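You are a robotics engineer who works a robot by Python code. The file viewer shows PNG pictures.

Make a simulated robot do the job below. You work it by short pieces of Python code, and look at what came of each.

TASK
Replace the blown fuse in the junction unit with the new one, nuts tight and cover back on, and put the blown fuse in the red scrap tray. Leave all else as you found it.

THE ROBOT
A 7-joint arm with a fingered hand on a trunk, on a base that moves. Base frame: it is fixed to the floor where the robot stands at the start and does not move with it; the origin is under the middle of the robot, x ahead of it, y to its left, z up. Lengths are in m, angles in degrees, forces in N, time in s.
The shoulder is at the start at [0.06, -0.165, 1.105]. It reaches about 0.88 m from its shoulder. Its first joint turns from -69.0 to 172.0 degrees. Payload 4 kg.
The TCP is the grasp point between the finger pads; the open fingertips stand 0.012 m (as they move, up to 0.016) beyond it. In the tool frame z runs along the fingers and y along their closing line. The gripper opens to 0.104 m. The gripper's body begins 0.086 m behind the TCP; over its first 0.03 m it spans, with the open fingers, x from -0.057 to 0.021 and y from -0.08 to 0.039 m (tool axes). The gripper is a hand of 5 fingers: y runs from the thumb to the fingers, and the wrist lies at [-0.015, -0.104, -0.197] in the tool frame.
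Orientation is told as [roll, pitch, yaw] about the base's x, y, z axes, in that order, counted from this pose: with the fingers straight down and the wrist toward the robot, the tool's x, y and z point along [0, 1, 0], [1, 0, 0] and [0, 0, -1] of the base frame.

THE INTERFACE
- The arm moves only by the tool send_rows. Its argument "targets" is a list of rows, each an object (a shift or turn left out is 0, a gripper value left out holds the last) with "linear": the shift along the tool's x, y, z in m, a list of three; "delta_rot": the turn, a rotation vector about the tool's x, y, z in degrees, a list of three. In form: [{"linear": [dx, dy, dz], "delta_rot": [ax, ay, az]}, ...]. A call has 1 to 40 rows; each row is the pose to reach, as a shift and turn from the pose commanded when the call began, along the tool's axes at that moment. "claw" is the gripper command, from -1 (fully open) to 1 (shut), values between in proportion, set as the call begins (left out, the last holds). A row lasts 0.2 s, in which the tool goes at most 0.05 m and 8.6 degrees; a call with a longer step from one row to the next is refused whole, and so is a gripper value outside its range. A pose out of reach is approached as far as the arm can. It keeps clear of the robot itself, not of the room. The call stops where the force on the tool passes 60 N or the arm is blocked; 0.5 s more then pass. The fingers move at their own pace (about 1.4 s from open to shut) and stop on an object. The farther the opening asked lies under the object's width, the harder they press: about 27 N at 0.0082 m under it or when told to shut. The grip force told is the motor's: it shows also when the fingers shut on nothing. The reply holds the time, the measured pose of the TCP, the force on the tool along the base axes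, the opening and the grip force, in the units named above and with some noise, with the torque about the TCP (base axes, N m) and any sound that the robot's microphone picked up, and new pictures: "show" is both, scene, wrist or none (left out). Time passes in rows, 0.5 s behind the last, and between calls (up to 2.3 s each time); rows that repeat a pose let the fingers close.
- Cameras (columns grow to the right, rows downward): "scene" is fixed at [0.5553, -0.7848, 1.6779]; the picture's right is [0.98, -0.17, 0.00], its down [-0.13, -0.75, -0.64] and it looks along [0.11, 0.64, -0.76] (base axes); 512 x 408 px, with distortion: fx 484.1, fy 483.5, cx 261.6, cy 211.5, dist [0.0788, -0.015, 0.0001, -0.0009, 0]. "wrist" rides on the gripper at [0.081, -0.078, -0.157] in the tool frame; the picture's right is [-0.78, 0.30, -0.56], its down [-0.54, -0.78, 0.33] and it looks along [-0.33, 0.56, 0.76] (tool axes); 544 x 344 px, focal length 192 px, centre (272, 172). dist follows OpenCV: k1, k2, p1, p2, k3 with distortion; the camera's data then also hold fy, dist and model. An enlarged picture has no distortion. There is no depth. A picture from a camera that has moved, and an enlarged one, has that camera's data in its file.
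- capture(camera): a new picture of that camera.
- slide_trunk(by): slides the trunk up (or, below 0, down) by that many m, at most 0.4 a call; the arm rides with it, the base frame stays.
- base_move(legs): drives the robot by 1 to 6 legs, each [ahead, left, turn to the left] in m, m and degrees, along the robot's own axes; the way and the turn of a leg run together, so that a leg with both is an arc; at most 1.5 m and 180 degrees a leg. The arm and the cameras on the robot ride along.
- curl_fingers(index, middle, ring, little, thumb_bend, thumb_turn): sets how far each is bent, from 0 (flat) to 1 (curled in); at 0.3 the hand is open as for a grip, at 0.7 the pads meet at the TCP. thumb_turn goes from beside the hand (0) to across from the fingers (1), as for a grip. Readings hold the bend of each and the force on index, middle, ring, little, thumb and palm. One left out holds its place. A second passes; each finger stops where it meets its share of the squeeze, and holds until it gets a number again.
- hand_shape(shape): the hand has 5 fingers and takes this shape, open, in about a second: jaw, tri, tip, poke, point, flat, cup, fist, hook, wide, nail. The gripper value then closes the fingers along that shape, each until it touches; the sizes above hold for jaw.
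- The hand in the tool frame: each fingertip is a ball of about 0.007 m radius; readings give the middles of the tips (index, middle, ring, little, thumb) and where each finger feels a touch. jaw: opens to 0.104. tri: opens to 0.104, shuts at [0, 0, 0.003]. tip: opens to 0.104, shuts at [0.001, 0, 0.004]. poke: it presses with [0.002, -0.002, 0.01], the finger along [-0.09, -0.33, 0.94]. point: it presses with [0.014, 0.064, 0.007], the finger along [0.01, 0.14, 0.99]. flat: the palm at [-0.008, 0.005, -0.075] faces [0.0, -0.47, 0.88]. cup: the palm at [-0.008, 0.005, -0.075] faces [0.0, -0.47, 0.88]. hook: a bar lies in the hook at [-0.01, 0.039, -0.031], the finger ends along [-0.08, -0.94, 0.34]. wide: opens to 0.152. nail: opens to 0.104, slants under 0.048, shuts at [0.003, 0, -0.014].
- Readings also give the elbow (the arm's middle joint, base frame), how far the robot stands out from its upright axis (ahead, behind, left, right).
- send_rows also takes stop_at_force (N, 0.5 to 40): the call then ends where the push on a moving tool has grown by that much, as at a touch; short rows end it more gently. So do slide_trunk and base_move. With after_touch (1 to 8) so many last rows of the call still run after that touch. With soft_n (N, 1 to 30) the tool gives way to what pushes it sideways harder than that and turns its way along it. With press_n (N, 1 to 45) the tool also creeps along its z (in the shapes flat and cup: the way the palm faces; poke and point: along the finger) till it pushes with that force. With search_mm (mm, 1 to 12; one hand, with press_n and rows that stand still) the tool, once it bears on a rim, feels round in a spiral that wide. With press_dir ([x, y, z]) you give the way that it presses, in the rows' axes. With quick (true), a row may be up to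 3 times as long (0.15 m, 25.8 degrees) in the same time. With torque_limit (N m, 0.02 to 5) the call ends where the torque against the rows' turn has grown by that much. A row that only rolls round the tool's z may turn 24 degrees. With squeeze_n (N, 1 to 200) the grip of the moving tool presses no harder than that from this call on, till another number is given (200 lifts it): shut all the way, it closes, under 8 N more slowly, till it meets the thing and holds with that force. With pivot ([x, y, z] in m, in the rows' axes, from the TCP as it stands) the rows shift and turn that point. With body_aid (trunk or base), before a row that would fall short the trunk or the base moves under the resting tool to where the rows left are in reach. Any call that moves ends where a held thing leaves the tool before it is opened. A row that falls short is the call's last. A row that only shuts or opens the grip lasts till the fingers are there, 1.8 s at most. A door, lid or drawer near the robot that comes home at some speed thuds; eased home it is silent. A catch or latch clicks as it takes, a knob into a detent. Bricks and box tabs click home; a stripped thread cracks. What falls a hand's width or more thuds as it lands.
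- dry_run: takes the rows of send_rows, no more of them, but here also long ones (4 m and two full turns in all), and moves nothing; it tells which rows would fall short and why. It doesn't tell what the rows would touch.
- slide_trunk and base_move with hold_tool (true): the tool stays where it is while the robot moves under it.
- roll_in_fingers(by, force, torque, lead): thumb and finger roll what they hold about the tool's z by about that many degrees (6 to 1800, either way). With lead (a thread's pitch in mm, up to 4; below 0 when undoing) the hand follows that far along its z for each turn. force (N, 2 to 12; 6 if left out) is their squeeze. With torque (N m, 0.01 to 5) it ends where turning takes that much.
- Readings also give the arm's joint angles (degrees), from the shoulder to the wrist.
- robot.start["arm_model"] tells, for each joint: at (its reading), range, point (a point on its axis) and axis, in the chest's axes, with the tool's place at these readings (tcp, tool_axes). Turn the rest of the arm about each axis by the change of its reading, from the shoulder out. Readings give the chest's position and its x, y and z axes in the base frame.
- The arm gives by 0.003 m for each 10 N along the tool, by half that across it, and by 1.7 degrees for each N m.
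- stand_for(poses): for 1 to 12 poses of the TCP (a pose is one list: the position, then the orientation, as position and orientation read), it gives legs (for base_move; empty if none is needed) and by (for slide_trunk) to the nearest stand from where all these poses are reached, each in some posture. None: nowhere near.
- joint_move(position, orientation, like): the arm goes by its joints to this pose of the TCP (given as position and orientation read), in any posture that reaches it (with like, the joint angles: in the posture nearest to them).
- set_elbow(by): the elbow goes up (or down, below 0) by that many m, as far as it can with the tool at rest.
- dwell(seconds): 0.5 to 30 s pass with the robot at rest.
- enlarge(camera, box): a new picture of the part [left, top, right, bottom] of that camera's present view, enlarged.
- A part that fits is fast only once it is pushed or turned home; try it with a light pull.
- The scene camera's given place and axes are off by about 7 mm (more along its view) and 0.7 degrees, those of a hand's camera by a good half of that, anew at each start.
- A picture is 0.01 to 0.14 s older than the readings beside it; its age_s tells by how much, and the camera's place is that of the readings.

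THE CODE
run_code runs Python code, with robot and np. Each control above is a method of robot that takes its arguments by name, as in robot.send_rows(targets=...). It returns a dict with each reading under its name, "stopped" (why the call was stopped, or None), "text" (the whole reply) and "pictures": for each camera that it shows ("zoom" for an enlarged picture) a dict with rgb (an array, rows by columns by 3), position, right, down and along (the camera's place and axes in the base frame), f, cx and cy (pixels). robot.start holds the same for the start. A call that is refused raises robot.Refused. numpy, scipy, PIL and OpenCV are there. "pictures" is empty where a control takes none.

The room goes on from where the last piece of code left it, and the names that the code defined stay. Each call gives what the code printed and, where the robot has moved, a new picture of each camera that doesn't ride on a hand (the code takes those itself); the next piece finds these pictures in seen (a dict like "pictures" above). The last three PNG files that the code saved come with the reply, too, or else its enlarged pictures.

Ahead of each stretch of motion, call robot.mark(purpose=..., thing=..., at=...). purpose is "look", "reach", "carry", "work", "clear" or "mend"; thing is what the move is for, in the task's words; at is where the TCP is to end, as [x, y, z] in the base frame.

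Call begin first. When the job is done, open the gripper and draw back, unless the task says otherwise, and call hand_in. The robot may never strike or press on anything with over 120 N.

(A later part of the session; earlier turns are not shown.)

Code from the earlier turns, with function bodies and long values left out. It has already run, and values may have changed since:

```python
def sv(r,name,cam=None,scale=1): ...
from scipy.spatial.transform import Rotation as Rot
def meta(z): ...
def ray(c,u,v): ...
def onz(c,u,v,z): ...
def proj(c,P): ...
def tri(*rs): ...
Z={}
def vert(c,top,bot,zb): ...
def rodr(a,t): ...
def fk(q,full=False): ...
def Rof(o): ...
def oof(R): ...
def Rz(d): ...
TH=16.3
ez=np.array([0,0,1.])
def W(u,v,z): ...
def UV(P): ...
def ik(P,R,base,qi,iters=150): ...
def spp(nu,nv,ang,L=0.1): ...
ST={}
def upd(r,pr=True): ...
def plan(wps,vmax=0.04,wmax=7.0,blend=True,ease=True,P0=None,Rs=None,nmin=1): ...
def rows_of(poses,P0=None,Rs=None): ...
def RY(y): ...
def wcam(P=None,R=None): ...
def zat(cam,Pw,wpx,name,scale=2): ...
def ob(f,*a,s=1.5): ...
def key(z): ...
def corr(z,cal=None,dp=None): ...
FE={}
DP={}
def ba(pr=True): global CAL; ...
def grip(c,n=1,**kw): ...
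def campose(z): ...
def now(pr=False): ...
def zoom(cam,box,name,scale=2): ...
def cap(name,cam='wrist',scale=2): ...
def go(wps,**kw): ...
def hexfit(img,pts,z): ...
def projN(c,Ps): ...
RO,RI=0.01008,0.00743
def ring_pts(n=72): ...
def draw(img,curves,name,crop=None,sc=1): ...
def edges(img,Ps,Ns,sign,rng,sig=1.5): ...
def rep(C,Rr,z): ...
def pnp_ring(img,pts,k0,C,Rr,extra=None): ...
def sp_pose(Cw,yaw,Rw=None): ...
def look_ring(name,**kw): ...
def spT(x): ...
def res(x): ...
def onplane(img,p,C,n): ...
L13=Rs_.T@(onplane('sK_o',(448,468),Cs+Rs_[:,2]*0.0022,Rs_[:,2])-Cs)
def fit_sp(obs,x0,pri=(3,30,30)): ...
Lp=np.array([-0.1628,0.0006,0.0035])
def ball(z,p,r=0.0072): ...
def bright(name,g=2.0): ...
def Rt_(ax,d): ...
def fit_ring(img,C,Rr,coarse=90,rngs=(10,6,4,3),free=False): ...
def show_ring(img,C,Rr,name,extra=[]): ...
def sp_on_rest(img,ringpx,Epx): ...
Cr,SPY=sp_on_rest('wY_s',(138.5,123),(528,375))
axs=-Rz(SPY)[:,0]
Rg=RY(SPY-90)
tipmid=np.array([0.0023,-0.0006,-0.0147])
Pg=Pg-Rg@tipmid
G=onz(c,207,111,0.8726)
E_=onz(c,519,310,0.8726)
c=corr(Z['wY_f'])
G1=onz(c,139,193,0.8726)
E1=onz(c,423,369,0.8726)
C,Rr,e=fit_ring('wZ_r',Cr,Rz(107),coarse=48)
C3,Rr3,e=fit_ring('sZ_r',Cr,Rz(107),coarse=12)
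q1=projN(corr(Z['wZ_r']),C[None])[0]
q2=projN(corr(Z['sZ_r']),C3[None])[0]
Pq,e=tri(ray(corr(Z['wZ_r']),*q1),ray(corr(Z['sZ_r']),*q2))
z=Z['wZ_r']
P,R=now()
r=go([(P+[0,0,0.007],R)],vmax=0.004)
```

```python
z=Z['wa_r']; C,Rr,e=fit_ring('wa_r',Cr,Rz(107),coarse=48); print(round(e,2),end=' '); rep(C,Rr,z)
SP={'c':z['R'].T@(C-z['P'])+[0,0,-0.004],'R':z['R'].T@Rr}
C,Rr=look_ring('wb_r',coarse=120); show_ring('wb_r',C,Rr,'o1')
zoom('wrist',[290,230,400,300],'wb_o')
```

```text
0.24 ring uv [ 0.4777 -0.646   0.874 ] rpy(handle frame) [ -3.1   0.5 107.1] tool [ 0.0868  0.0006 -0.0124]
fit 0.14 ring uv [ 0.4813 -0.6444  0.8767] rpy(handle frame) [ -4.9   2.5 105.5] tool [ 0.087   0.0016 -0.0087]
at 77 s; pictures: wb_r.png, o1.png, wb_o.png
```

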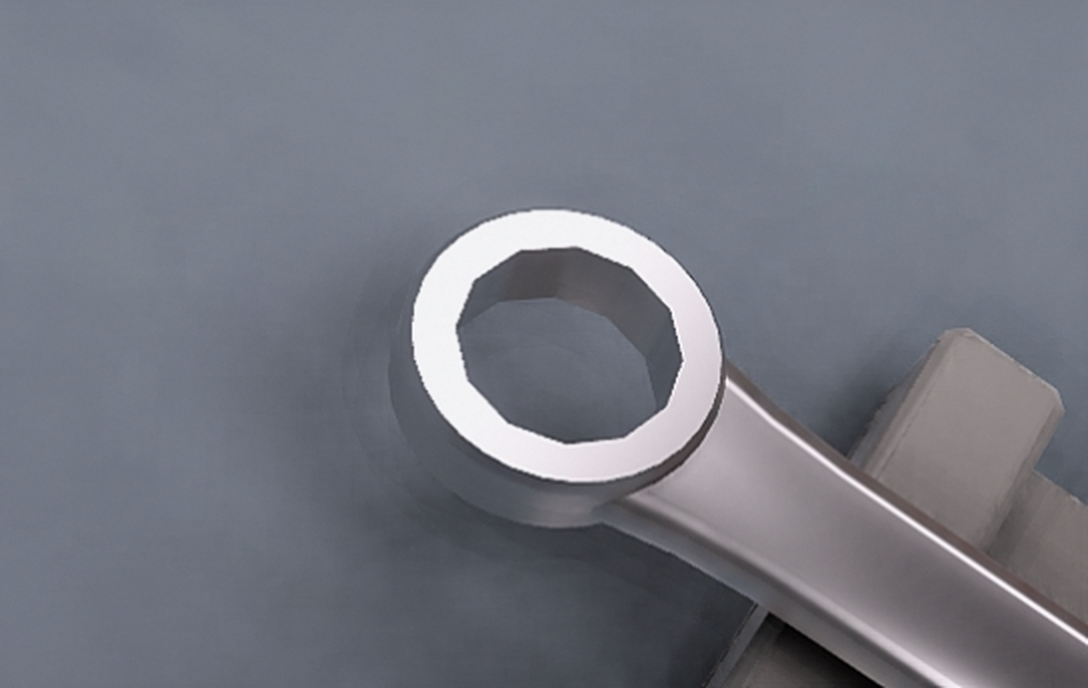

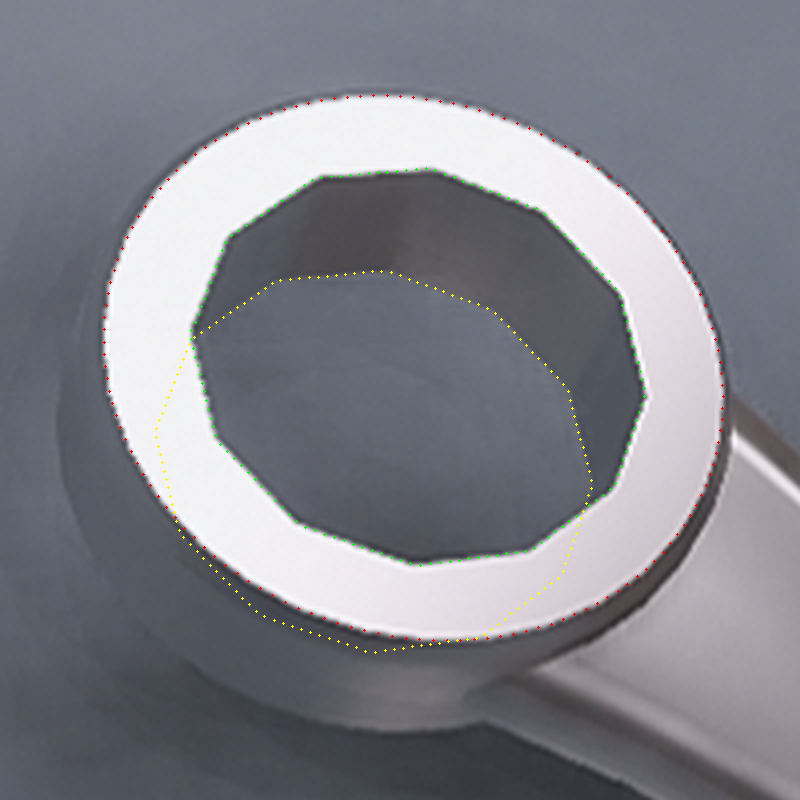

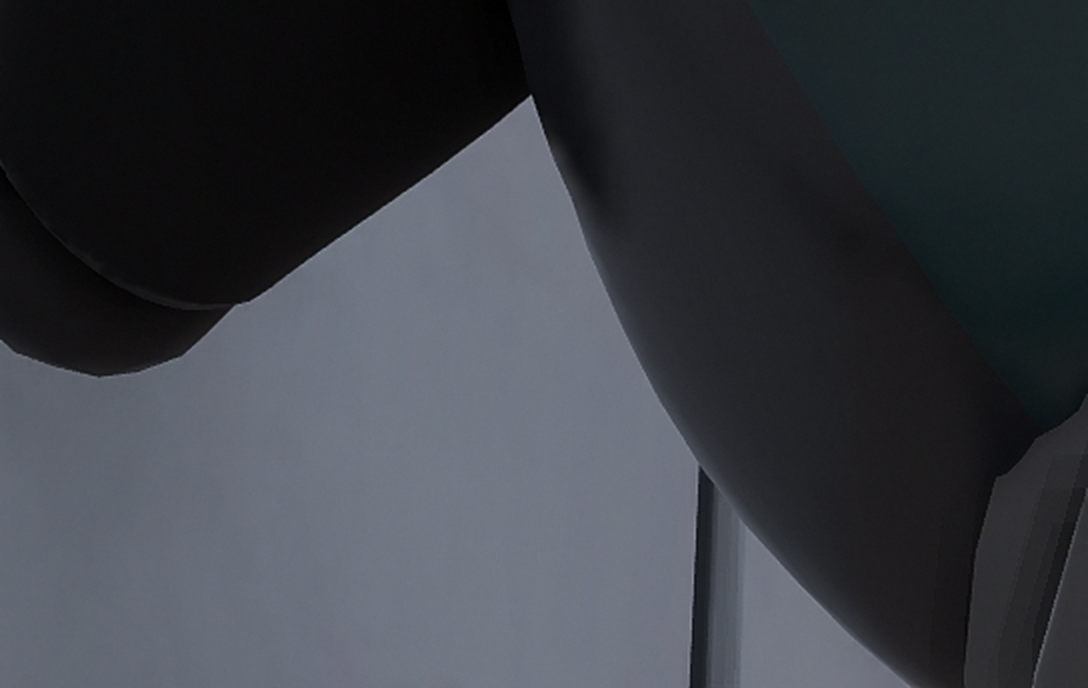

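```python
z=Z['wb_r']; SP={'c':z['R'].T@(C-z['P']),'R':z['R'].T@Rr}
r=upd(robot.dwell(seconds=1.5)); print(r['finger forces'],r['fingertips'])
C,Rr=look_ring('wc_r',coarse=60)
zoom('wrist',[225,172,335,241],'wc_f')
```

```text
t 78.3 P [0.6669, -0.5674, 0.8694] uv [ 0.4808 -0.7318  0.8694] o [-0.1, -0.3, 17.3] F [0.0, 1.0, -1.5] T [-0.05, 0.0, 0.0] w 0.0071 ff 8.3 stop None
    ['mean force: [-0.14, -0.21, -0.92]', 'touch: [[-0.0016, 0.004, -0.0073], -, -, -, [-0.0008, -0.0085, -0.0071]]']
[7.0, 0.1, 0.1, 0.0, 7.2, 0.1] [[0.0034, 0.0101, -0.0134], [-0.0092, -0.0029, -0.0595], [-0.0247, -0.0048, -0.0653], [-0.0371, -0.0052, -0.0714], [0.0036, -0.0135, -0.0143]]
fit 0.18 ring uv [ 0.4811 -0.6445  0.8764] rpy(handle frame) [ -4.9   2.7 106.4] tool [ 0.087   0.0016 -0.0085]
at 78 s; pictures: scene, wc_r.png, wc_f.png
```

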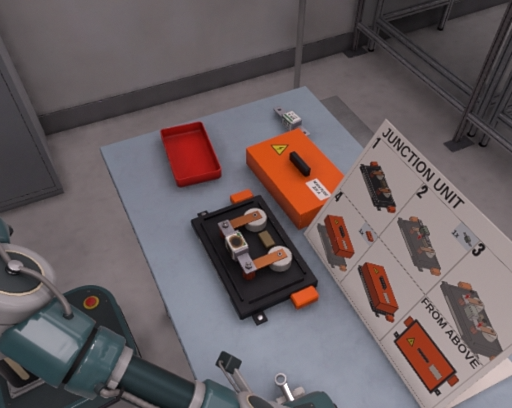

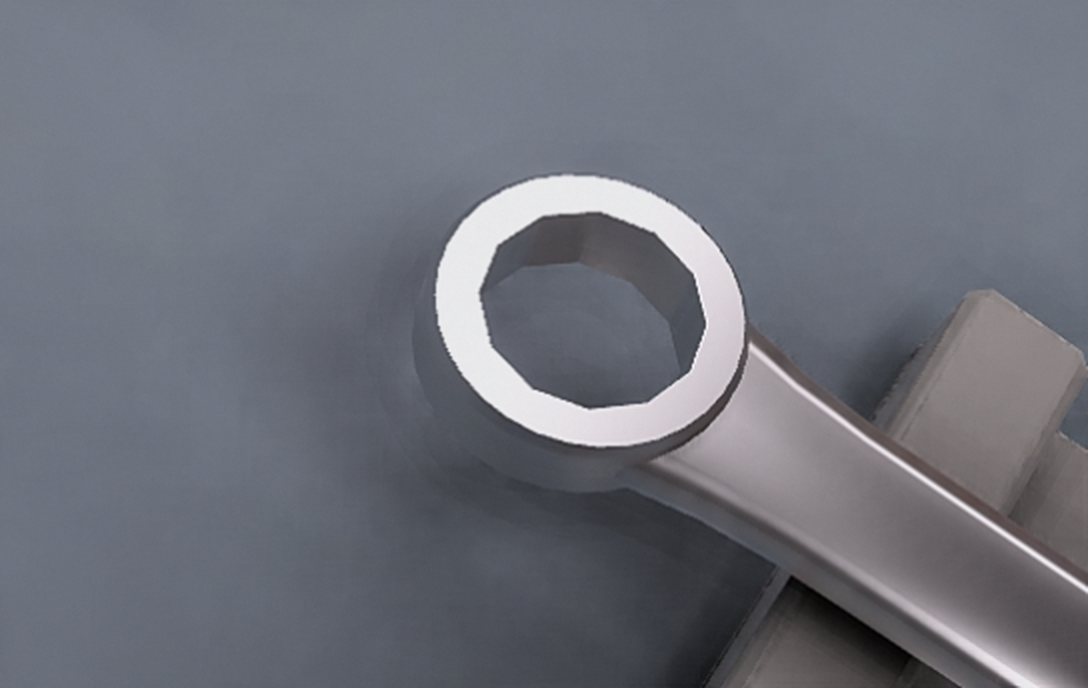

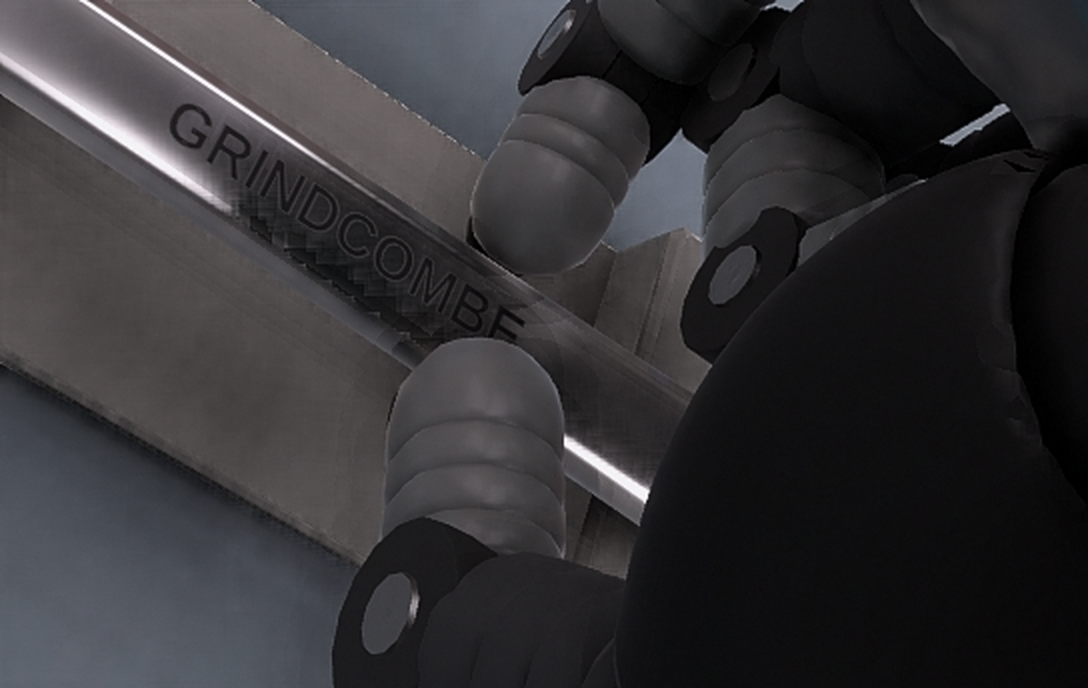

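```python
def ring_pts(n=72):
    a=np.linspace(0,2*np.pi,n,endpoint=False)+np.pi/n
    o=np.stack([np.cos(a),np.sin(a),0*a],1)
    loc=(a%(np.pi/6))-np.pi/12
    ri=RI*np.cos(np.pi/12)/np.cos(loc); b=a-loc
    return o*RO,o*ri[:,None],np.stack([np.cos(b),np.sin(b),0*a],1)
for RH in (0.009,0.0095):
  for im,C_,y in (('wG_r',FE['ring'],105),('wT_r',FE['ring2'],112),('wS_r',FE['ring2'],110),('wZ_r',Cr,106)):
    C,Rr,e=fit_ring(im,C_,Rz(y),coarse=36); print(RH,im,round(e,2),end=' '); rep(C,Rr,Z[im])
```

```text
0.009 wG_r 0.15 ring uv [ 0.4854 -0.6408  0.8749] rpy(handle frame) [  1.4   0.1 106.2] tool [0.0797 0.0034 0.0292]
0.009 wT_r 0.15 ring uv [ 0.4753 -0.6453  0.875 ] rpy(handle frame) [  1.9   0.4 111.7] tool [0.079  0.0021 0.0207]
0.009 wS_r 0.08 ring uv [ 0.4751 -0.6457  0.8732] rpy(handle frame) [  1.7   0.  111.8] tool [0.0752 0.005  0.0129]
0.009 wZ_r 0.18 ring uv [ 0.478  -0.6459  0.874 ] rpy(handle frame) [  1.8   0.2 107. ] tool [ 0.0868  0.0009 -0.0125]
0.0095 wG_r 0.21 ring uv [ 0.4856 -0.6408  0.8745] rpy(handle frame) [  0.9  -0.  106.4] tool [0.0797 0.0036 0.0296]
0.0095 wT_r 0.21 ring uv [ 0.4755 -0.6453  0.8745] rpy(handle frame) [  1.1   0.7 112.3] tool [0.079  0.0024 0.0211]
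0.0095 wS_r 0.13 ring uv [ 0.4751 -0.6457  0.8731] rpy(handle frame) [  1.2  -0.1 111.8] tool [0.0752 0.0051 0.0131]
0.0095 wZ_r 0.33 ring uv [ 0.4784 -0.6459  0.8733] rpy(handle frame) [  0.7   0.2 107.3] tool [ 0.0868  0.0013 -0.0118]
at 78 s; pictures: none, as the robot has not moved
```

```python
RH=0.009
z=Z['wc_r']; C,Rr,e=fit_ring('wc_r',z['P']+z['R']@SP['c'],z['R']@SP['R'],coarse=6); rep(C,Rr,z)
SP={'c':z['R'].T@(C-z['P']),'R':z['R'].T@Rr}
NR=W(0.5233,-0.4323,0.9065); NL=W(0.5233,-0.3198,0.9065)
Ph,Rh=sp_pose(NR+[0,0,0.023],82)
print(UV(Ph),oof(Rh))
P,R=now()
wp=[(P+[0,0,0.075],R),(Ph+[0,0,0.02],Rh),(Ph,Rh)]
robot.mark(purpose='carry',thing='spanner to the right nut',at=Ph.round(4).tolist())
r=go(wp,vmax=0.025,wmax=5)
print(r['finger forces'],r['fingertips'])
C,Rr=look_ring('wd_r',coarse=60)
zat('scene',NR,85,'sd')
```

```text
ring uv [ 0.4811 -0.6445  0.8764] rpy(handle frame) [ -4.9   2.5 104.7] tool [ 0.087   0.0016 -0.0085]
[ 0.4885 -0.5116  0.9173] [ 2.5154  4.6311 -5.7079]
t 82.0 P [0.6129, -0.3541, 0.9172] uv [ 0.4889 -0.5119  0.9172] o [2.5, 4.8, -5.3] F [0.6, 0.3, 0.6] T [-0.01, 0.03, -0.03] w 0.0062 ff 8.1 stop None
    ['touch: [[0.0003, 0.0057, -0.007], -, -, -, [-0.0021, -0.008, -0.0067]]', "joints allow a turn about the tool's z of: [140.0, -10.0]"]
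    err mm [ 0.5 -0.2 -0.1] q [18.2, 104.4, -52.3, 109.1, 59.5, -30.0, 61.5]
    settled err mm [-1.2  0.9  0.8] [-0.04  0.08  0.2 ]
[7.4, 0.0, 0.0, 0.1, 7.3, 0.0] [[0.0041, 0.0102, -0.012], [-0.0092, -0.0029, -0.0595], [-0.0255, -0.0051, -0.0664], [-0.0371, -0.0052, -0.0714], [0.0019, -0.0137, -0.0147]]
fit 0.57 ring uv [ 0.5292 -0.4297  0.9247] rpy(handle frame) [-11.4 -21.2  85.3] tool [ 0.0905  0.008  -0.0033]
at 82 s; pictures: scene, wd_r.png, sd.png
```

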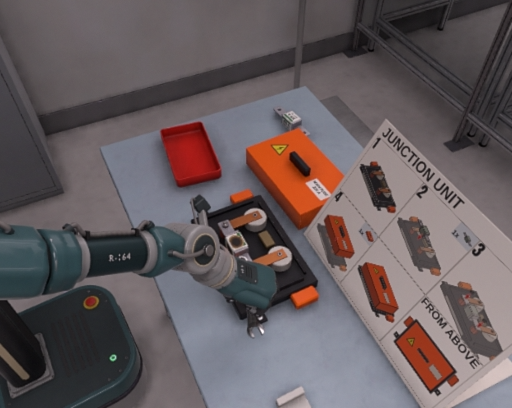

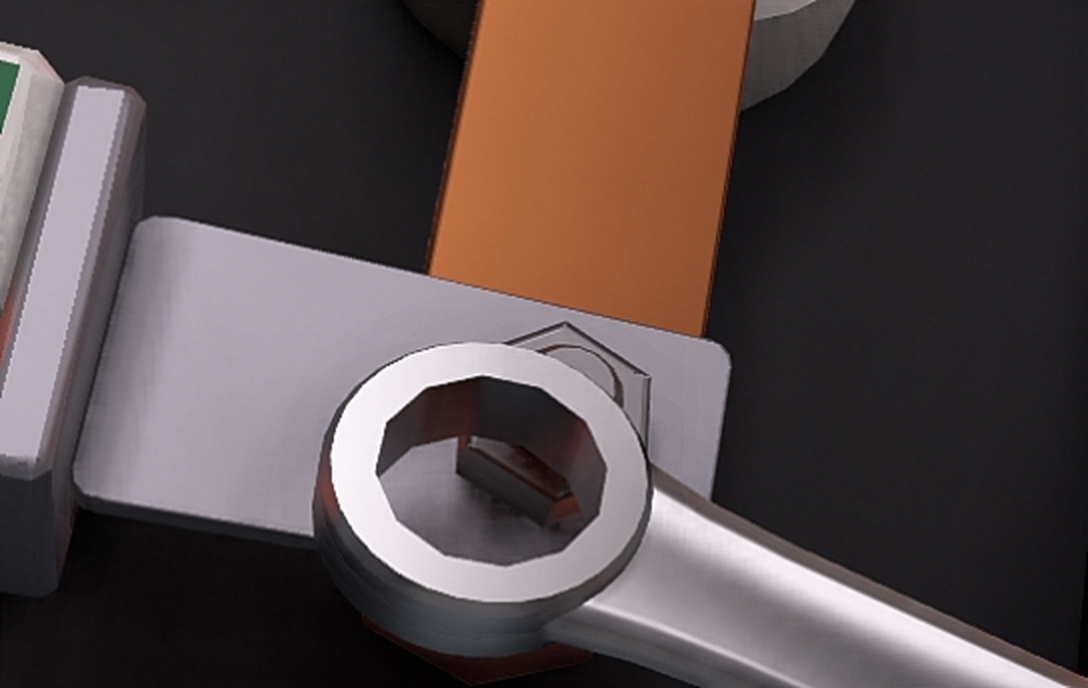

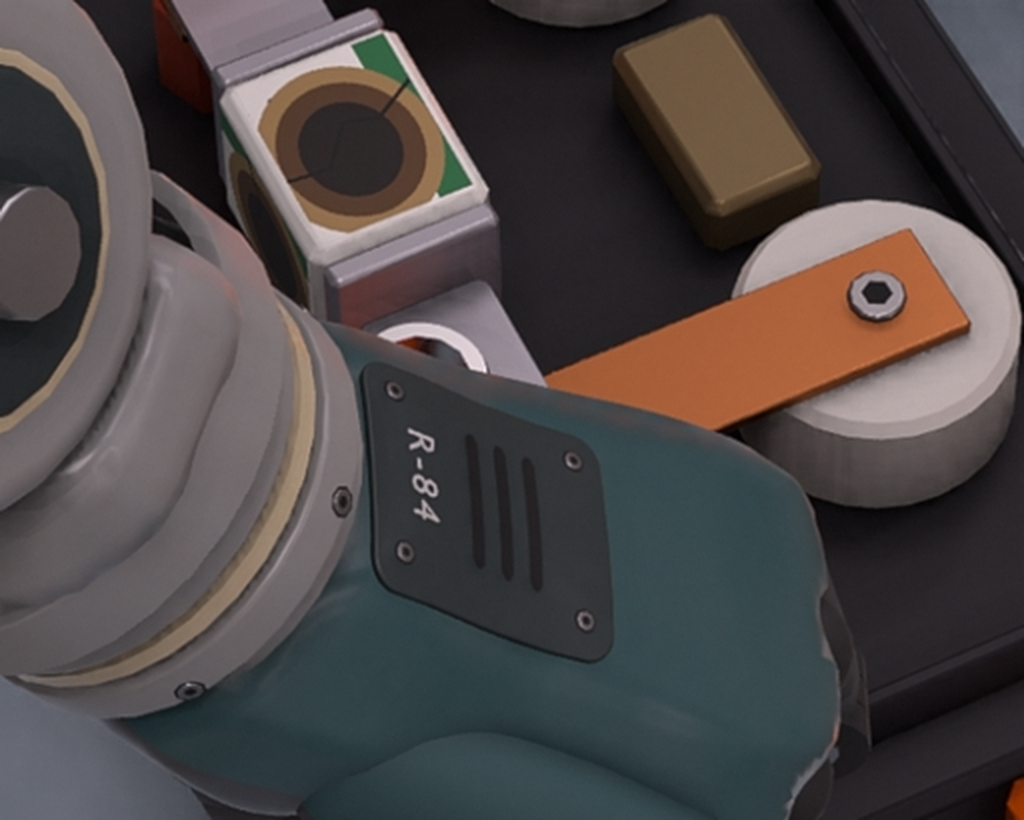

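```python
def ring_at(img,px,upd_=True):
    z=Z[img]; c=corr(z); C=z['P']+z['R']@SP['c']; w=(C-c['position'])@c['along']
    o,d=ray(c,*px); C=o+d*w/(d@c['along'])
    C,Rr,e=fit_ring(img,C,z['R']@SP['R'],coarse=12,rngs=(12,8,6,4,3,3)); print('fit',round(e,2),end=' '); rep(C,Rr,z)
    if upd_: SP.update(c=z['R'].T@(C-z['P']),R=z['R'].T@Rr)
    return C,Rr
C,Rr=ring_at('wd_r',(492,471)); show_ring('wd_r',C,Rr,'o1')
zoom('wrist',[225,172,335,241],'wd_f')
```

```text
fit 0.15 ring uv [ 0.5116 -0.427   0.9236] rpy(handle frame) [ 7.2  4.2 89.8] tool [ 0.0864 -0.0091 -0.001 ]
at 82 s; pictures: o1.png, wd_f.png
```

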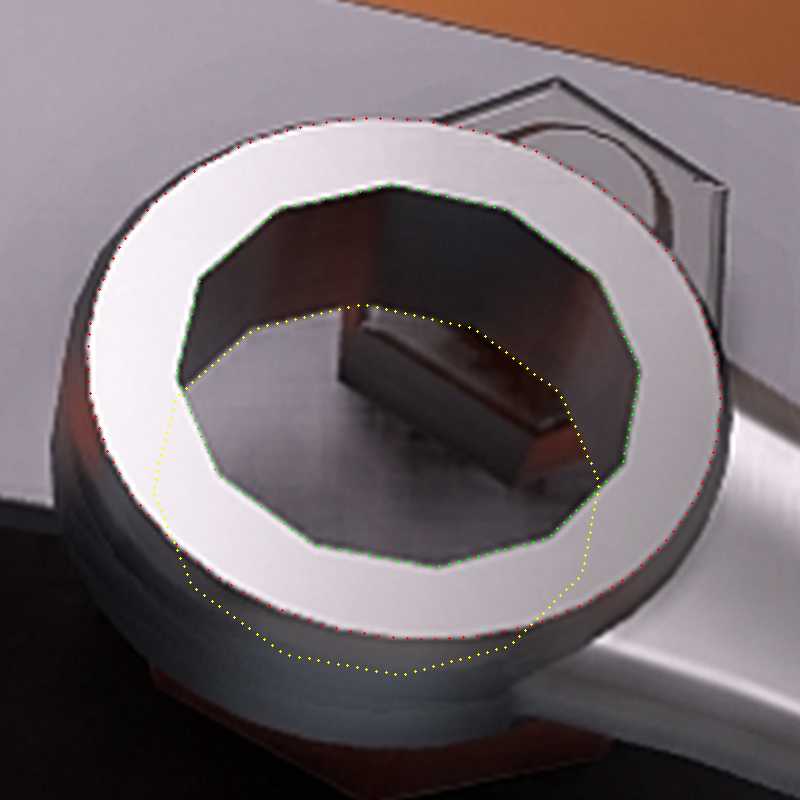

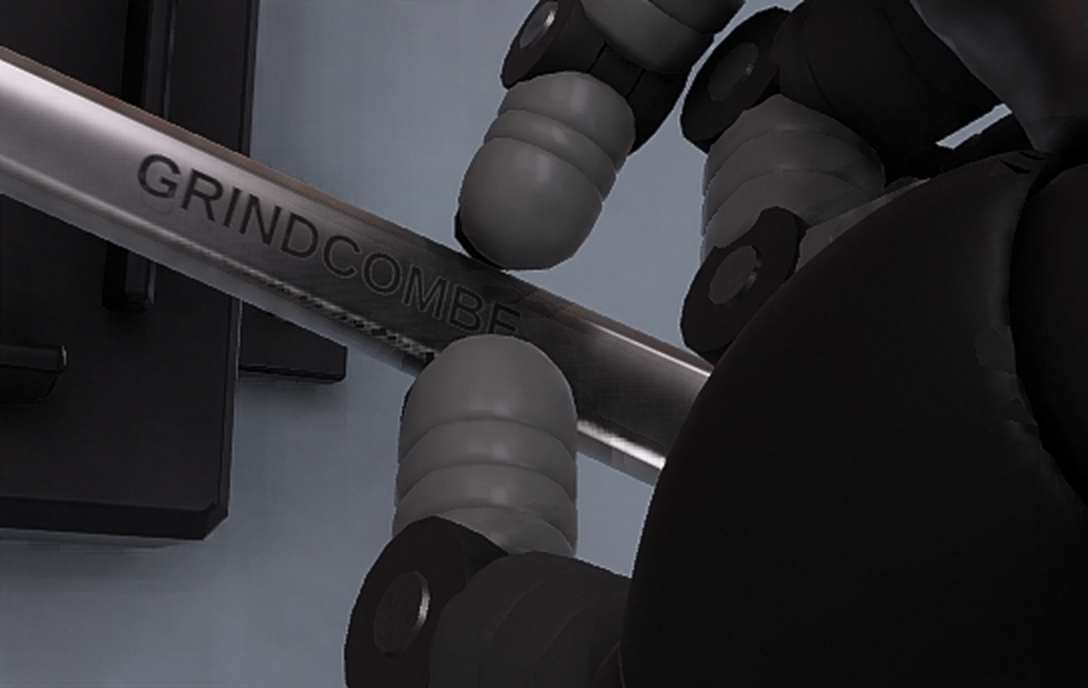

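```python
def ring_to(Cw,yaw,via=None,**kw):
    wp=([sp_pose(via,yaw)] if via is not None else [])+[sp_pose(Cw,yaw)]
    return go(wp,**kw)
def look_ring(name,coarse=90,upd_=True):
    P,R=now(); C=P+R@SP['c']; Rr=R@SP['R']
    zat('wrist',C-[0,0,0.004],90,name)
    C,Rr,e=fit_ring(name,C,Rr,coarse=coarse,rngs=(12,8,6,4,3,3)); print('fit',round(e,2),end=' '); rep(C,Rr,Z[name])
    z=Z[name]
    if upd_ and e<0.4: SP.update(c=z['R'].T@(C-z['P']),R=z['R'].T@Rr)
    return C,Rr
r=ring_to(NR+[0,0,0.020],82,via=C+[0,0,0.006],vmax=0.006,wmax=2.5)
print(r['finger forces'],r['fingertips'])
C,Rr=look_ring('we_r')
zoom('wrist',[60,90,260,216],'we_a')
```

```text
t 84.0 P [0.615, -0.3559, 0.9143] uv [ 0.4904 -0.5142  0.9143] o [7.5, -2.0, -13.0] F [0.7, 0.0, -0.5] T [0.03, 0.01, 0.0] w 0.006 ff 8.4 stop None
    ['touch: [[0.0004, 0.0046, -0.0073], -, -, -, [-0.001, -0.0087, -0.0073]]', "joints allow a turn about the tool's z of: [130.0, -360.0]"]
    err mm [ 1.2 -2.3 -0.6] q [27.9, 104.6, -65.2, 112.3, 35.7, -27.7, 90.0]
    settled err mm [ 0.7 -1.8 -0.1] [ 0.09 -0.   -0.44]
[7.4, 0.1, 0.0, 0.0, 7.4, 0.1] [[0.0039, 0.0096, -0.0131], [-0.0092, -0.0029, -0.0595], [-0.0255, -0.0051, -0.0664], [-0.0371, -0.0052, -0.0714], [0.0034, -0.0143, -0.0152]]
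fit 0.15 ring uv [ 0.5254 -0.4345  0.9224] rpy(handle frame) [-0.5  2.5 81.1] tool [ 0.0866 -0.0081  0.0032]
at 84 s; pictures: scene, we_r.png, we_a.png
```

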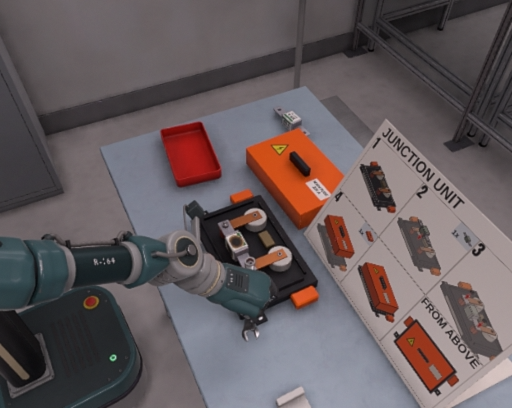

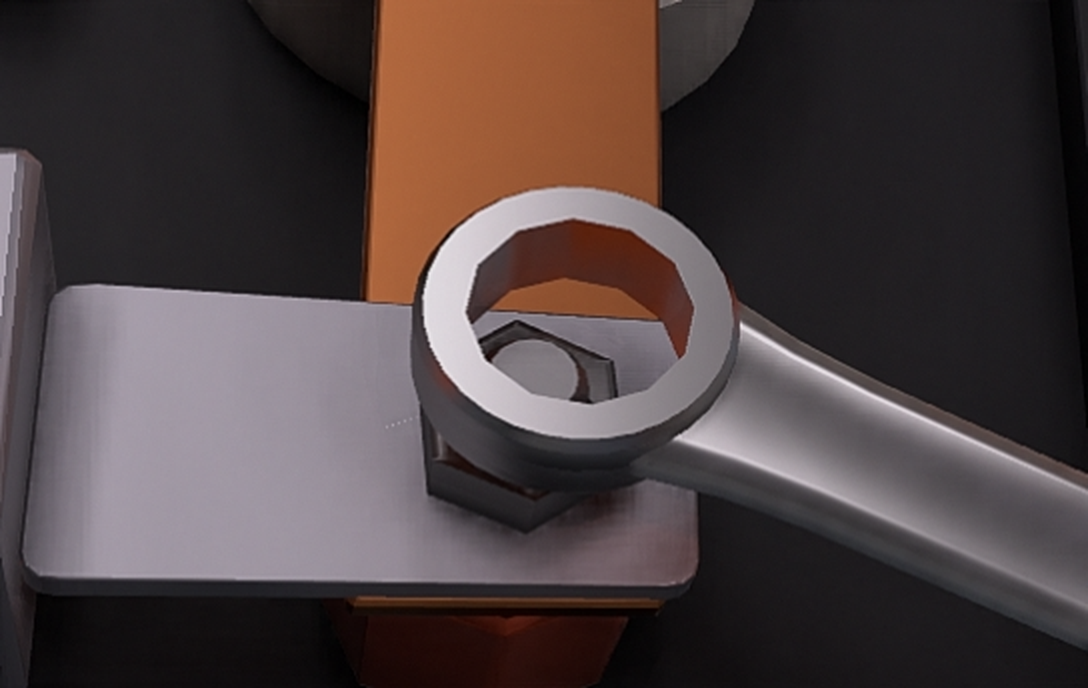

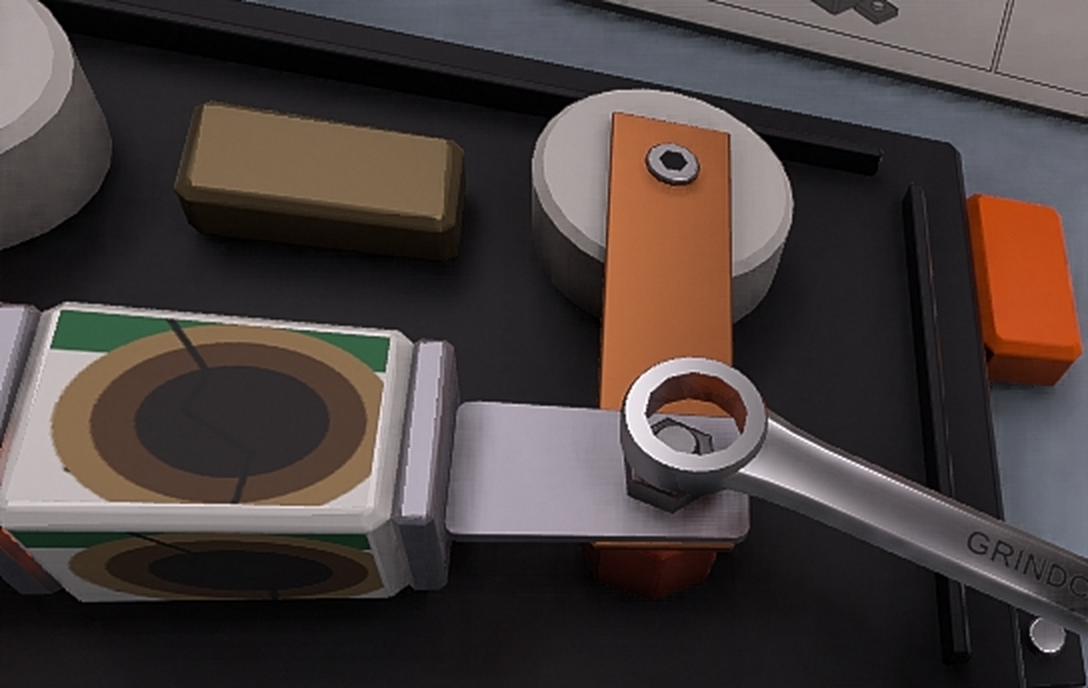

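```python
c=corr(Z['we_r'])
Sx=onz(c,536,370,0.9142); print('stud',UV(Sx))
Q=np.array([onz(c,*p,0.9065) for p in [(517,321),(611,360),(434,459),(533,497)]]); print([UV(q) for q in Q], UV((Q[0]+Q[3])/2),UV((Q[1]+Q[2])/2),np.linalg.norm(Q[0]-Q[3]),np.degrees(np.arctan2(*(Q[0]-Q[3])[1::-1])))
print('blade',vert(c,(533,499),(527,533),0.900))
Nn=np.r_[((Q[0]+Q[3]+Q[1]+Q[2])/4)[:2],0.9065]
def sp_pose(Cw,yaw,pitch=0,roll=0):
    R=Rot.from_euler('xyz',[roll,pitch,yaw],degrees=True).as_matrix()@SP['R'].T; return Cw-R@SP['c'],R
r=go([sp_pose(Nn+[0,0,0.016],82,0.5),sp_pose(Nn+[0,0,0.0115],82,0.5)],vmax=0.003,wmax=1.5)
C,Rr=look_ring('wf_r')
```

```text
stud [ 0.5245 -0.4323  0.9142]
[array([ 0.5324, -0.4317,  0.9065]), array([ 0.5295, -0.4384,  0.9065]), array([ 0.5206, -0.4263,  0.9065]), array([ 0.5178, -0.433 ,  0.9065])] [ 0.5251 -0.4323  0.9065] [ 0.5251 -0.4323  0.9065] 0.014641608458322446 21.402486868017547
blade (array([ 0.6184, -0.2705,  0.9   ]), array([ 0.6184, -0.2703,  0.9065]))
t 85.1 P [0.6151, -0.3549, 0.9069] uv [ 0.4908 -0.5133  0.9069] o [9.3, -1.5, -12.1] F [0.7, -0.1, -0.5] T [0.0, 0.0, 0.03] w 0.0059 ff 7.9 stop None
    ['touch: [[0.0001, 0.0052, -0.0067], -, -, -, [-0.0006, -0.0087, -0.007]]', "joints allow a turn about the tool's z of: [140.0, -140.0]"]
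    err mm [ 0.4 -1.6 -0.5] q [27.5, 104.1, -66.0, 110.9, 36.3, -24.3, 89.5]
    settled err mm [-1.6 -1.   0.1] [-0.01 -0.06  0.15]
fit 0.15 ring uv [ 0.525  -0.4334  0.9181] rpy(handle frame) [-0.3  0.5 80.7] tool [ 0.0869 -0.0061  0.0034]
at 85 s; pictures: scene, wf_r.png
```

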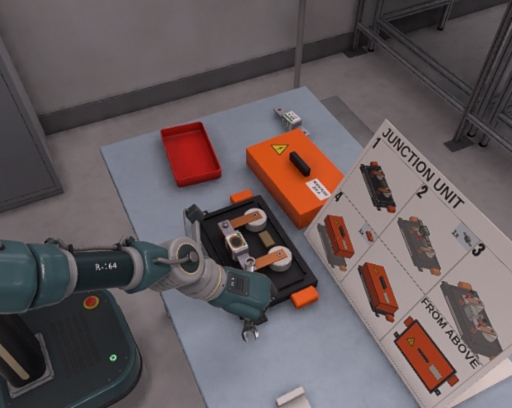

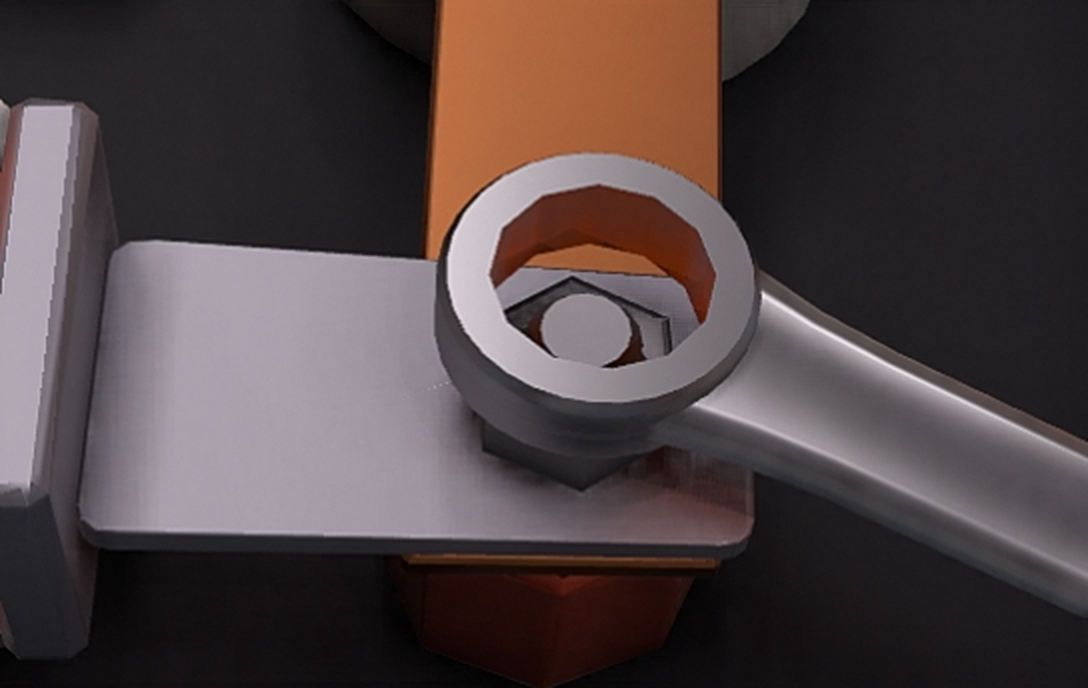

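```python
c=corr(Z['wf_r'])
Sx=onz(c,586,329,0.9142); Q=[onz(c,573,278,0.9065),onz(c,669,317,0.9065),onz(c,582,491,0.900)]
print(UV(Sx),[UV(q) for q in Q],UV((Q[0]+Q[2])/2))
Nn=(Q[0]+Q[2])/2; Nn[2]=0.9065; print('off',UV(Nn-C)*1000)
r=go([sp_pose(Nn+[0,0,0.010],81.7,0.5),sp_pose(Nn+[0,0,0.0055],81.7,0.5)],vmax=0.0015,wmax=1,blend=False)
print(r['finger forces'])
C,Rr=look_ring('wg_r',upd_=False)
```

```text
[ 0.5226 -0.4325  0.9142] [array([ 0.5308, -0.432 ,  0.9065]), array([ 0.528 , -0.4388,  0.9065]), array([ 0.5161, -0.4335,  0.9   ])] [ 0.5235 -0.4327  0.9032]
off [ -1.5049   0.6481 -11.645 ]
t 86.9 P [0.6145, -0.353, 0.9018] uv [ 0.4907 -0.5113  0.9018] o [9.4, -0.9, -11.3] F [0.0, 1.0, 0.3] T [0.01, 0.0, -0.03] w 0.0 ff 4.6 stop stopped in row 6: the held thing left the tool; the commanded pose is now the measured one
    ["joints allow a turn about the tool's z of: [140.0, -120.0]", 'stopped in row 6: the held thing left the tool; the commanded pose is now the measured one']
    err mm [1.5 1.3 0.5] q [26.5, 103.4, -65.5, 109.9, 37.6, -23.3, 87.7]
    settled err mm [1.4 1.7 0.2] [ 0.09  0.25 -0.22]
[0.0, 0.0, 0.1, 0.0, 0.0, 0.0]
fit 0.24 ring uv [ 0.5221 -0.4352  0.917 ] rpy(handle frame) [ -0.4 -20.6  88.3] tool [ 0.0829 -0.0074 -0.0022]
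at 87 s; pictures: scene, wg_r.png
```

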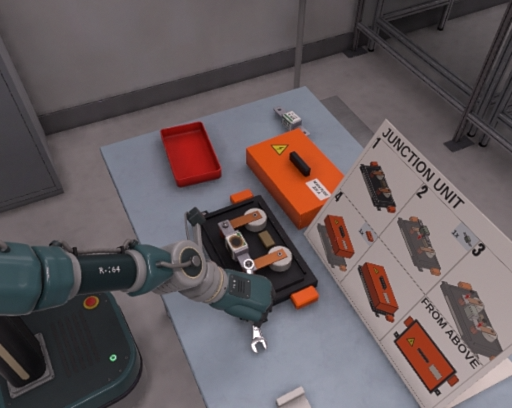

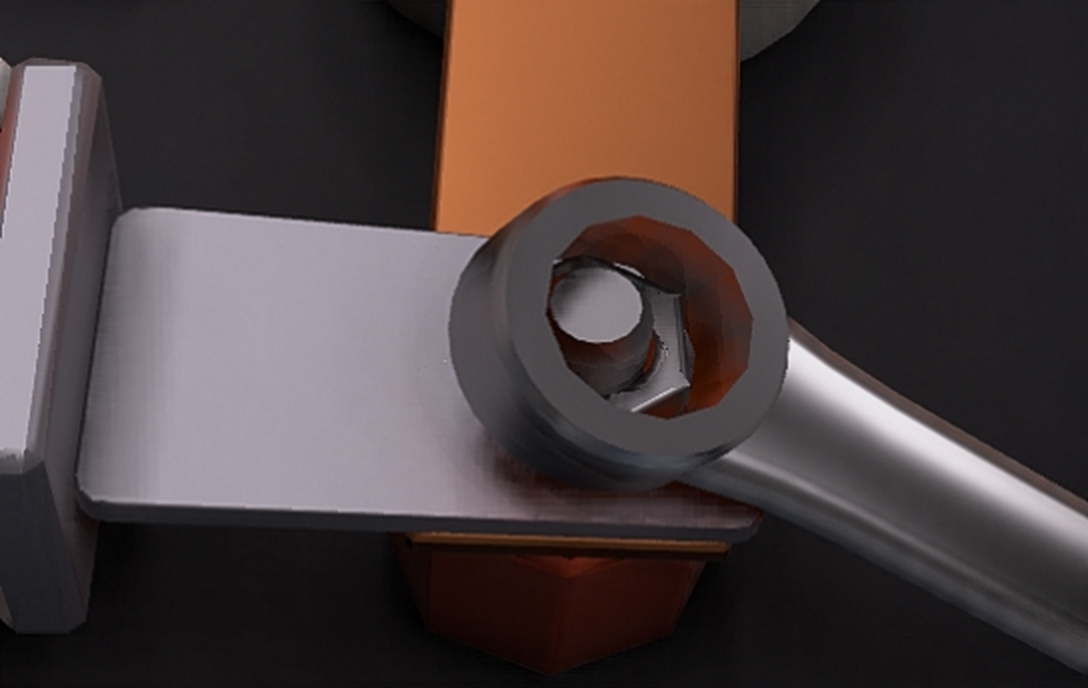

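```python
zoom('scene',[215,240,325,360],'sg')
cap('wg')
print(ST['r']['text'])
bs=(0.0695,-0.024,20.1,1.24)
qn=np.radians(ST['r']['joint angles'])
def Rflat(phi):
    x=Rz(phi)[:,0]; y=-ez; return np.array([x,y,np.cross(x,y)]).T
rng=np.random.default_rng(0)
for nm,N_,phis in (('R',NR,(-20,10,40,70)),('L',NL,(-40,-15,15))):
    for ph in phis:
        Rh=Rflat(ph+TH); Ph=N_-0.1*Rh[:,0]; out=[]
        for qi in (qn,np.radians([30,40,0,90,-90,0,0]),np.radians([30,30,-40,90,120,60,-60])):
            q,e,m=ik(Ph,Rh,bs,qi.copy(),150); out.append((np.degrees(q).round().astype(int).tolist(),round(e,3),round(m)))
        print(nm,ph,*out)
```

```text
clock: 86.9
position: [0.6145, -0.353, 0.9018]
orientation: [9.4, -0.9, -11.3]
wrist_force: [0.0, 1.0, 0.3]
torque: [0.01, 0.0, -0.03]
gripper_width: 0.0
finger_force: 4.6
shape: nail
bend: [0.76, 0.93, 0.95, 0.96, 0.51, 1.0]
finger forces: [0.0, 0.0, 0.1, 0.0, 0.0, 0.0]
fingertips: [[0.004, 0.0057, -0.0131], [-0.0077, -0.0039, -0.0459], [-0.0245, -0.0071, -0.0561], [-0.0359, -0.0075, -0.062], [0.0016, -0.0063, -0.0153]]
joint angles: [26.5, 103.4, -65.5, 109.9, 37.6, -23.3, 87.7]
elbow: [0.2709, -0.4798, 1.2973]
joints allow a turn about the tool's z of: [140.0, -120.0]
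trunk travel left (down, up): [-0.736, 0.174]
robot x, y, heading: [0.0615, -0.0191, 20.1]
stands out: [0.447, 0.24, 0.24, 0.574]
chest position: [0.0694, -0.0271, 1.241]
chest axes: [[0.9396, 0.3421, -0.0009], [-0.3421, 0.9396, 0.0043], [0.0023, -0.0037, 1.0]]
stopped in row 6: the held thing left the tool; the commanded pose is now the measured one
R -20 ([66, 97, -113, 91, 164, -54, 55], np.float64(0.004), 0) ([-33, 50, 32, 91, -69, 83, -92], np.float64(0.0), 32) ([159, 79, 141, 91, 7, 53, -141], np.float64(0.0), 6)
R 10 ([4, 73, -20, 60, 126, -99, 54], np.float64(0.0), 16) ([15, 78, -42, 60, -44, 94, -130], np.float64(0.0), 21) ([94, 44, 147, 60, 47, 95, -172], np.float64(0.044), 0)
R 40 ([60, 47, -62, 2, 89, -115, 6], np.float64(0.049), 0) ([59, 54, -78, 15, -70, 115, -167], np.float64(0.046), 0) ([-66, 121, 21, 37, 164, -106, 7], np.float64(0.237), 0)
R 70 ([68, 39, -57, 2, 54, -113, -19], np.float64(0.072), 0) ([65, 45, -63, 13, -113, 115, -169], np.float64(0.152), 0) ([59, 34, 43, 16, 144, 115, -172], np.float64(0.165), 0)
L -40 ([101, 100, -147, 123, 145, -8, 85], np.float64(0.024), 0) ([-35, 29, 26, 123, -99, 63, -58], np.float64(0.0), 21) ([79, -6, 131, 123, 129, 115, -172], np.float64(0.019), 0)
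L -15 ([47, 94, -94, 106, 159, -41, 61], np.float64(0.0), 5) ([-32, 48, 24, 106, -75, 76, -83], np.float64(0.0), 34) ([82, 6, 127, 106, 100, 111, -172], np.float64(0.097), 0)
L 15 ([-2, 71, -16, 81, 124, -89, 65], np.float64(0.0), 26) ([8, 77, -35, 81, -48, 84, -119], np.float64(0.0), 31) ([106, 38, 147, 82, 39, 78, -172], np.float64(0.09), 0)
at 87 s; pictures: sg.png, wg.png
```

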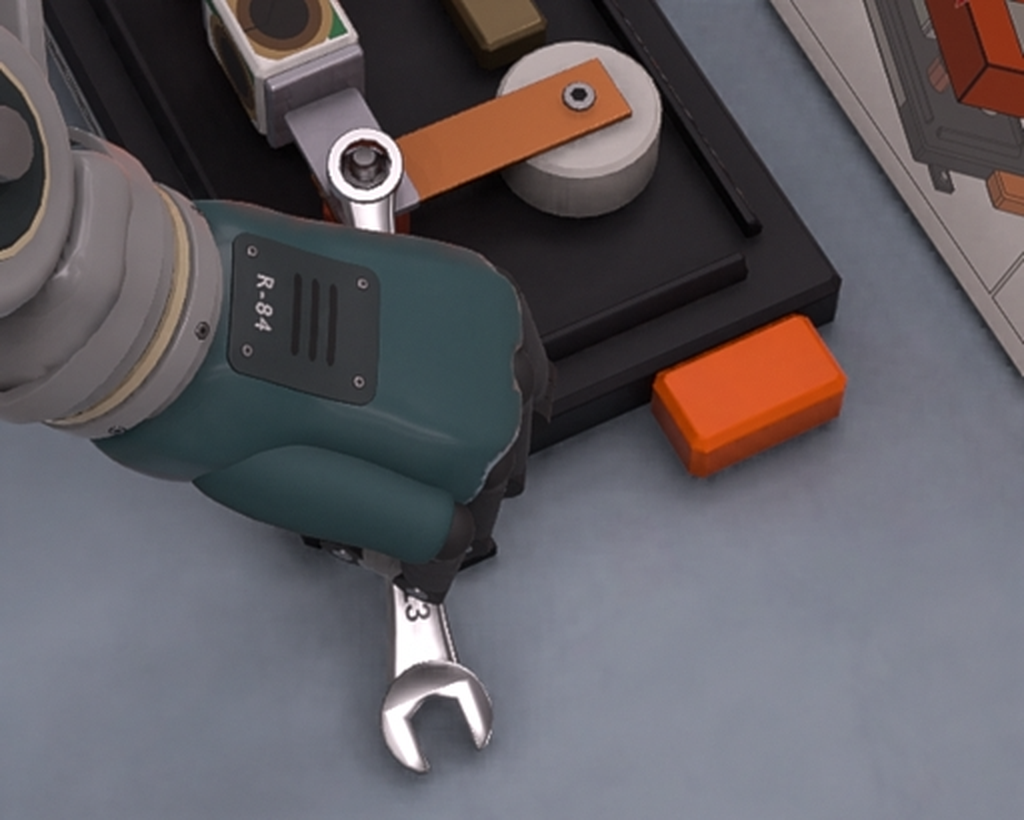

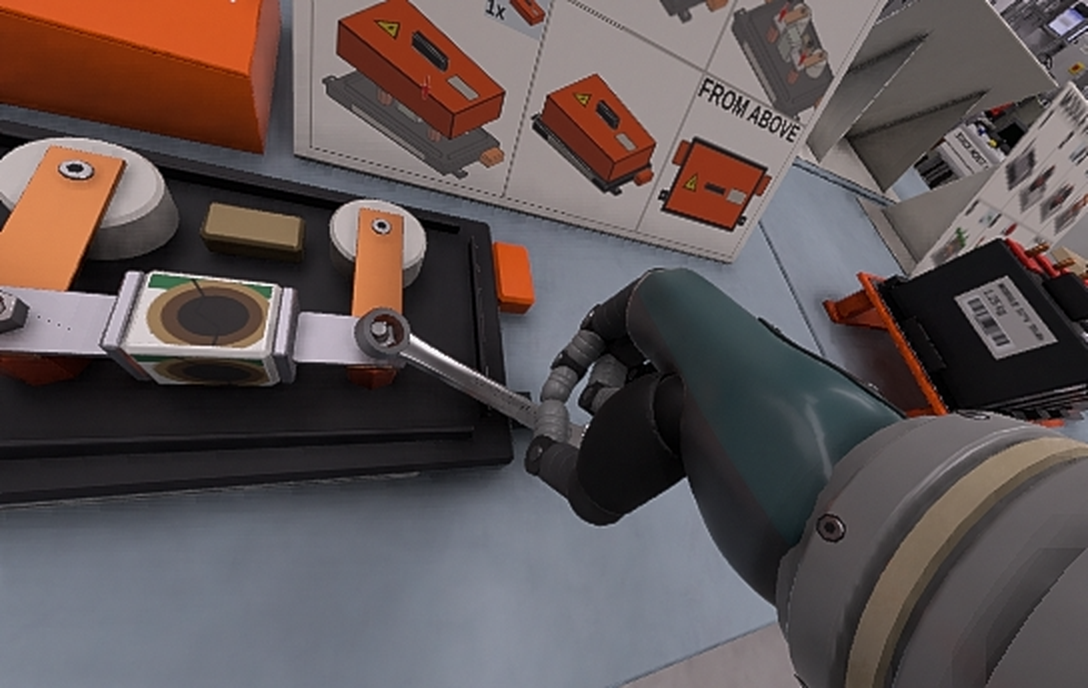

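```python
z=Z['wg_r']; C,Rr,e=fit_ring('wg_r',C,Rr,coarse=0,rngs=(6,4,3,3)); rep(C,Rr,z)
zoom('wrist',[215,165,305,222],'wg_h')
Cm=C+Rr@[0,0,-0.0045]
c=corr(Z['sg']); print('13 scene',proj(c,Cm+Rr@L13),'head',proj(c,Cm+Rr@Lp))
t=np.linspace(0.03,0.11,80)[:,None]
draw('wg_h',[(Cm-t*Rr[:,0]+0.0068*Rr[:,1],'lime'),(Cm-t*Rr[:,0]-0.0068*Rr[:,1],'lime'),(np.array([Cm+Rr@[-0.0492,0,0.0025]]),'red')],'o1')
print(proj(corr(Z['wg_h']),Cm+Rr@[-0.0492,0,0.0025]))
```

```text
ring uv [ 0.522  -0.4352  0.9171] rpy(handle frame) [ -0.3 -20.6  88.2] tool [ 0.0829 -0.0075 -0.0022]
13 scene [416.6341 600.7682] head [439.9214 767.0191]
[283.9061 304.8708]
at 87 s; pictures: wg_h.png, o1.png
```

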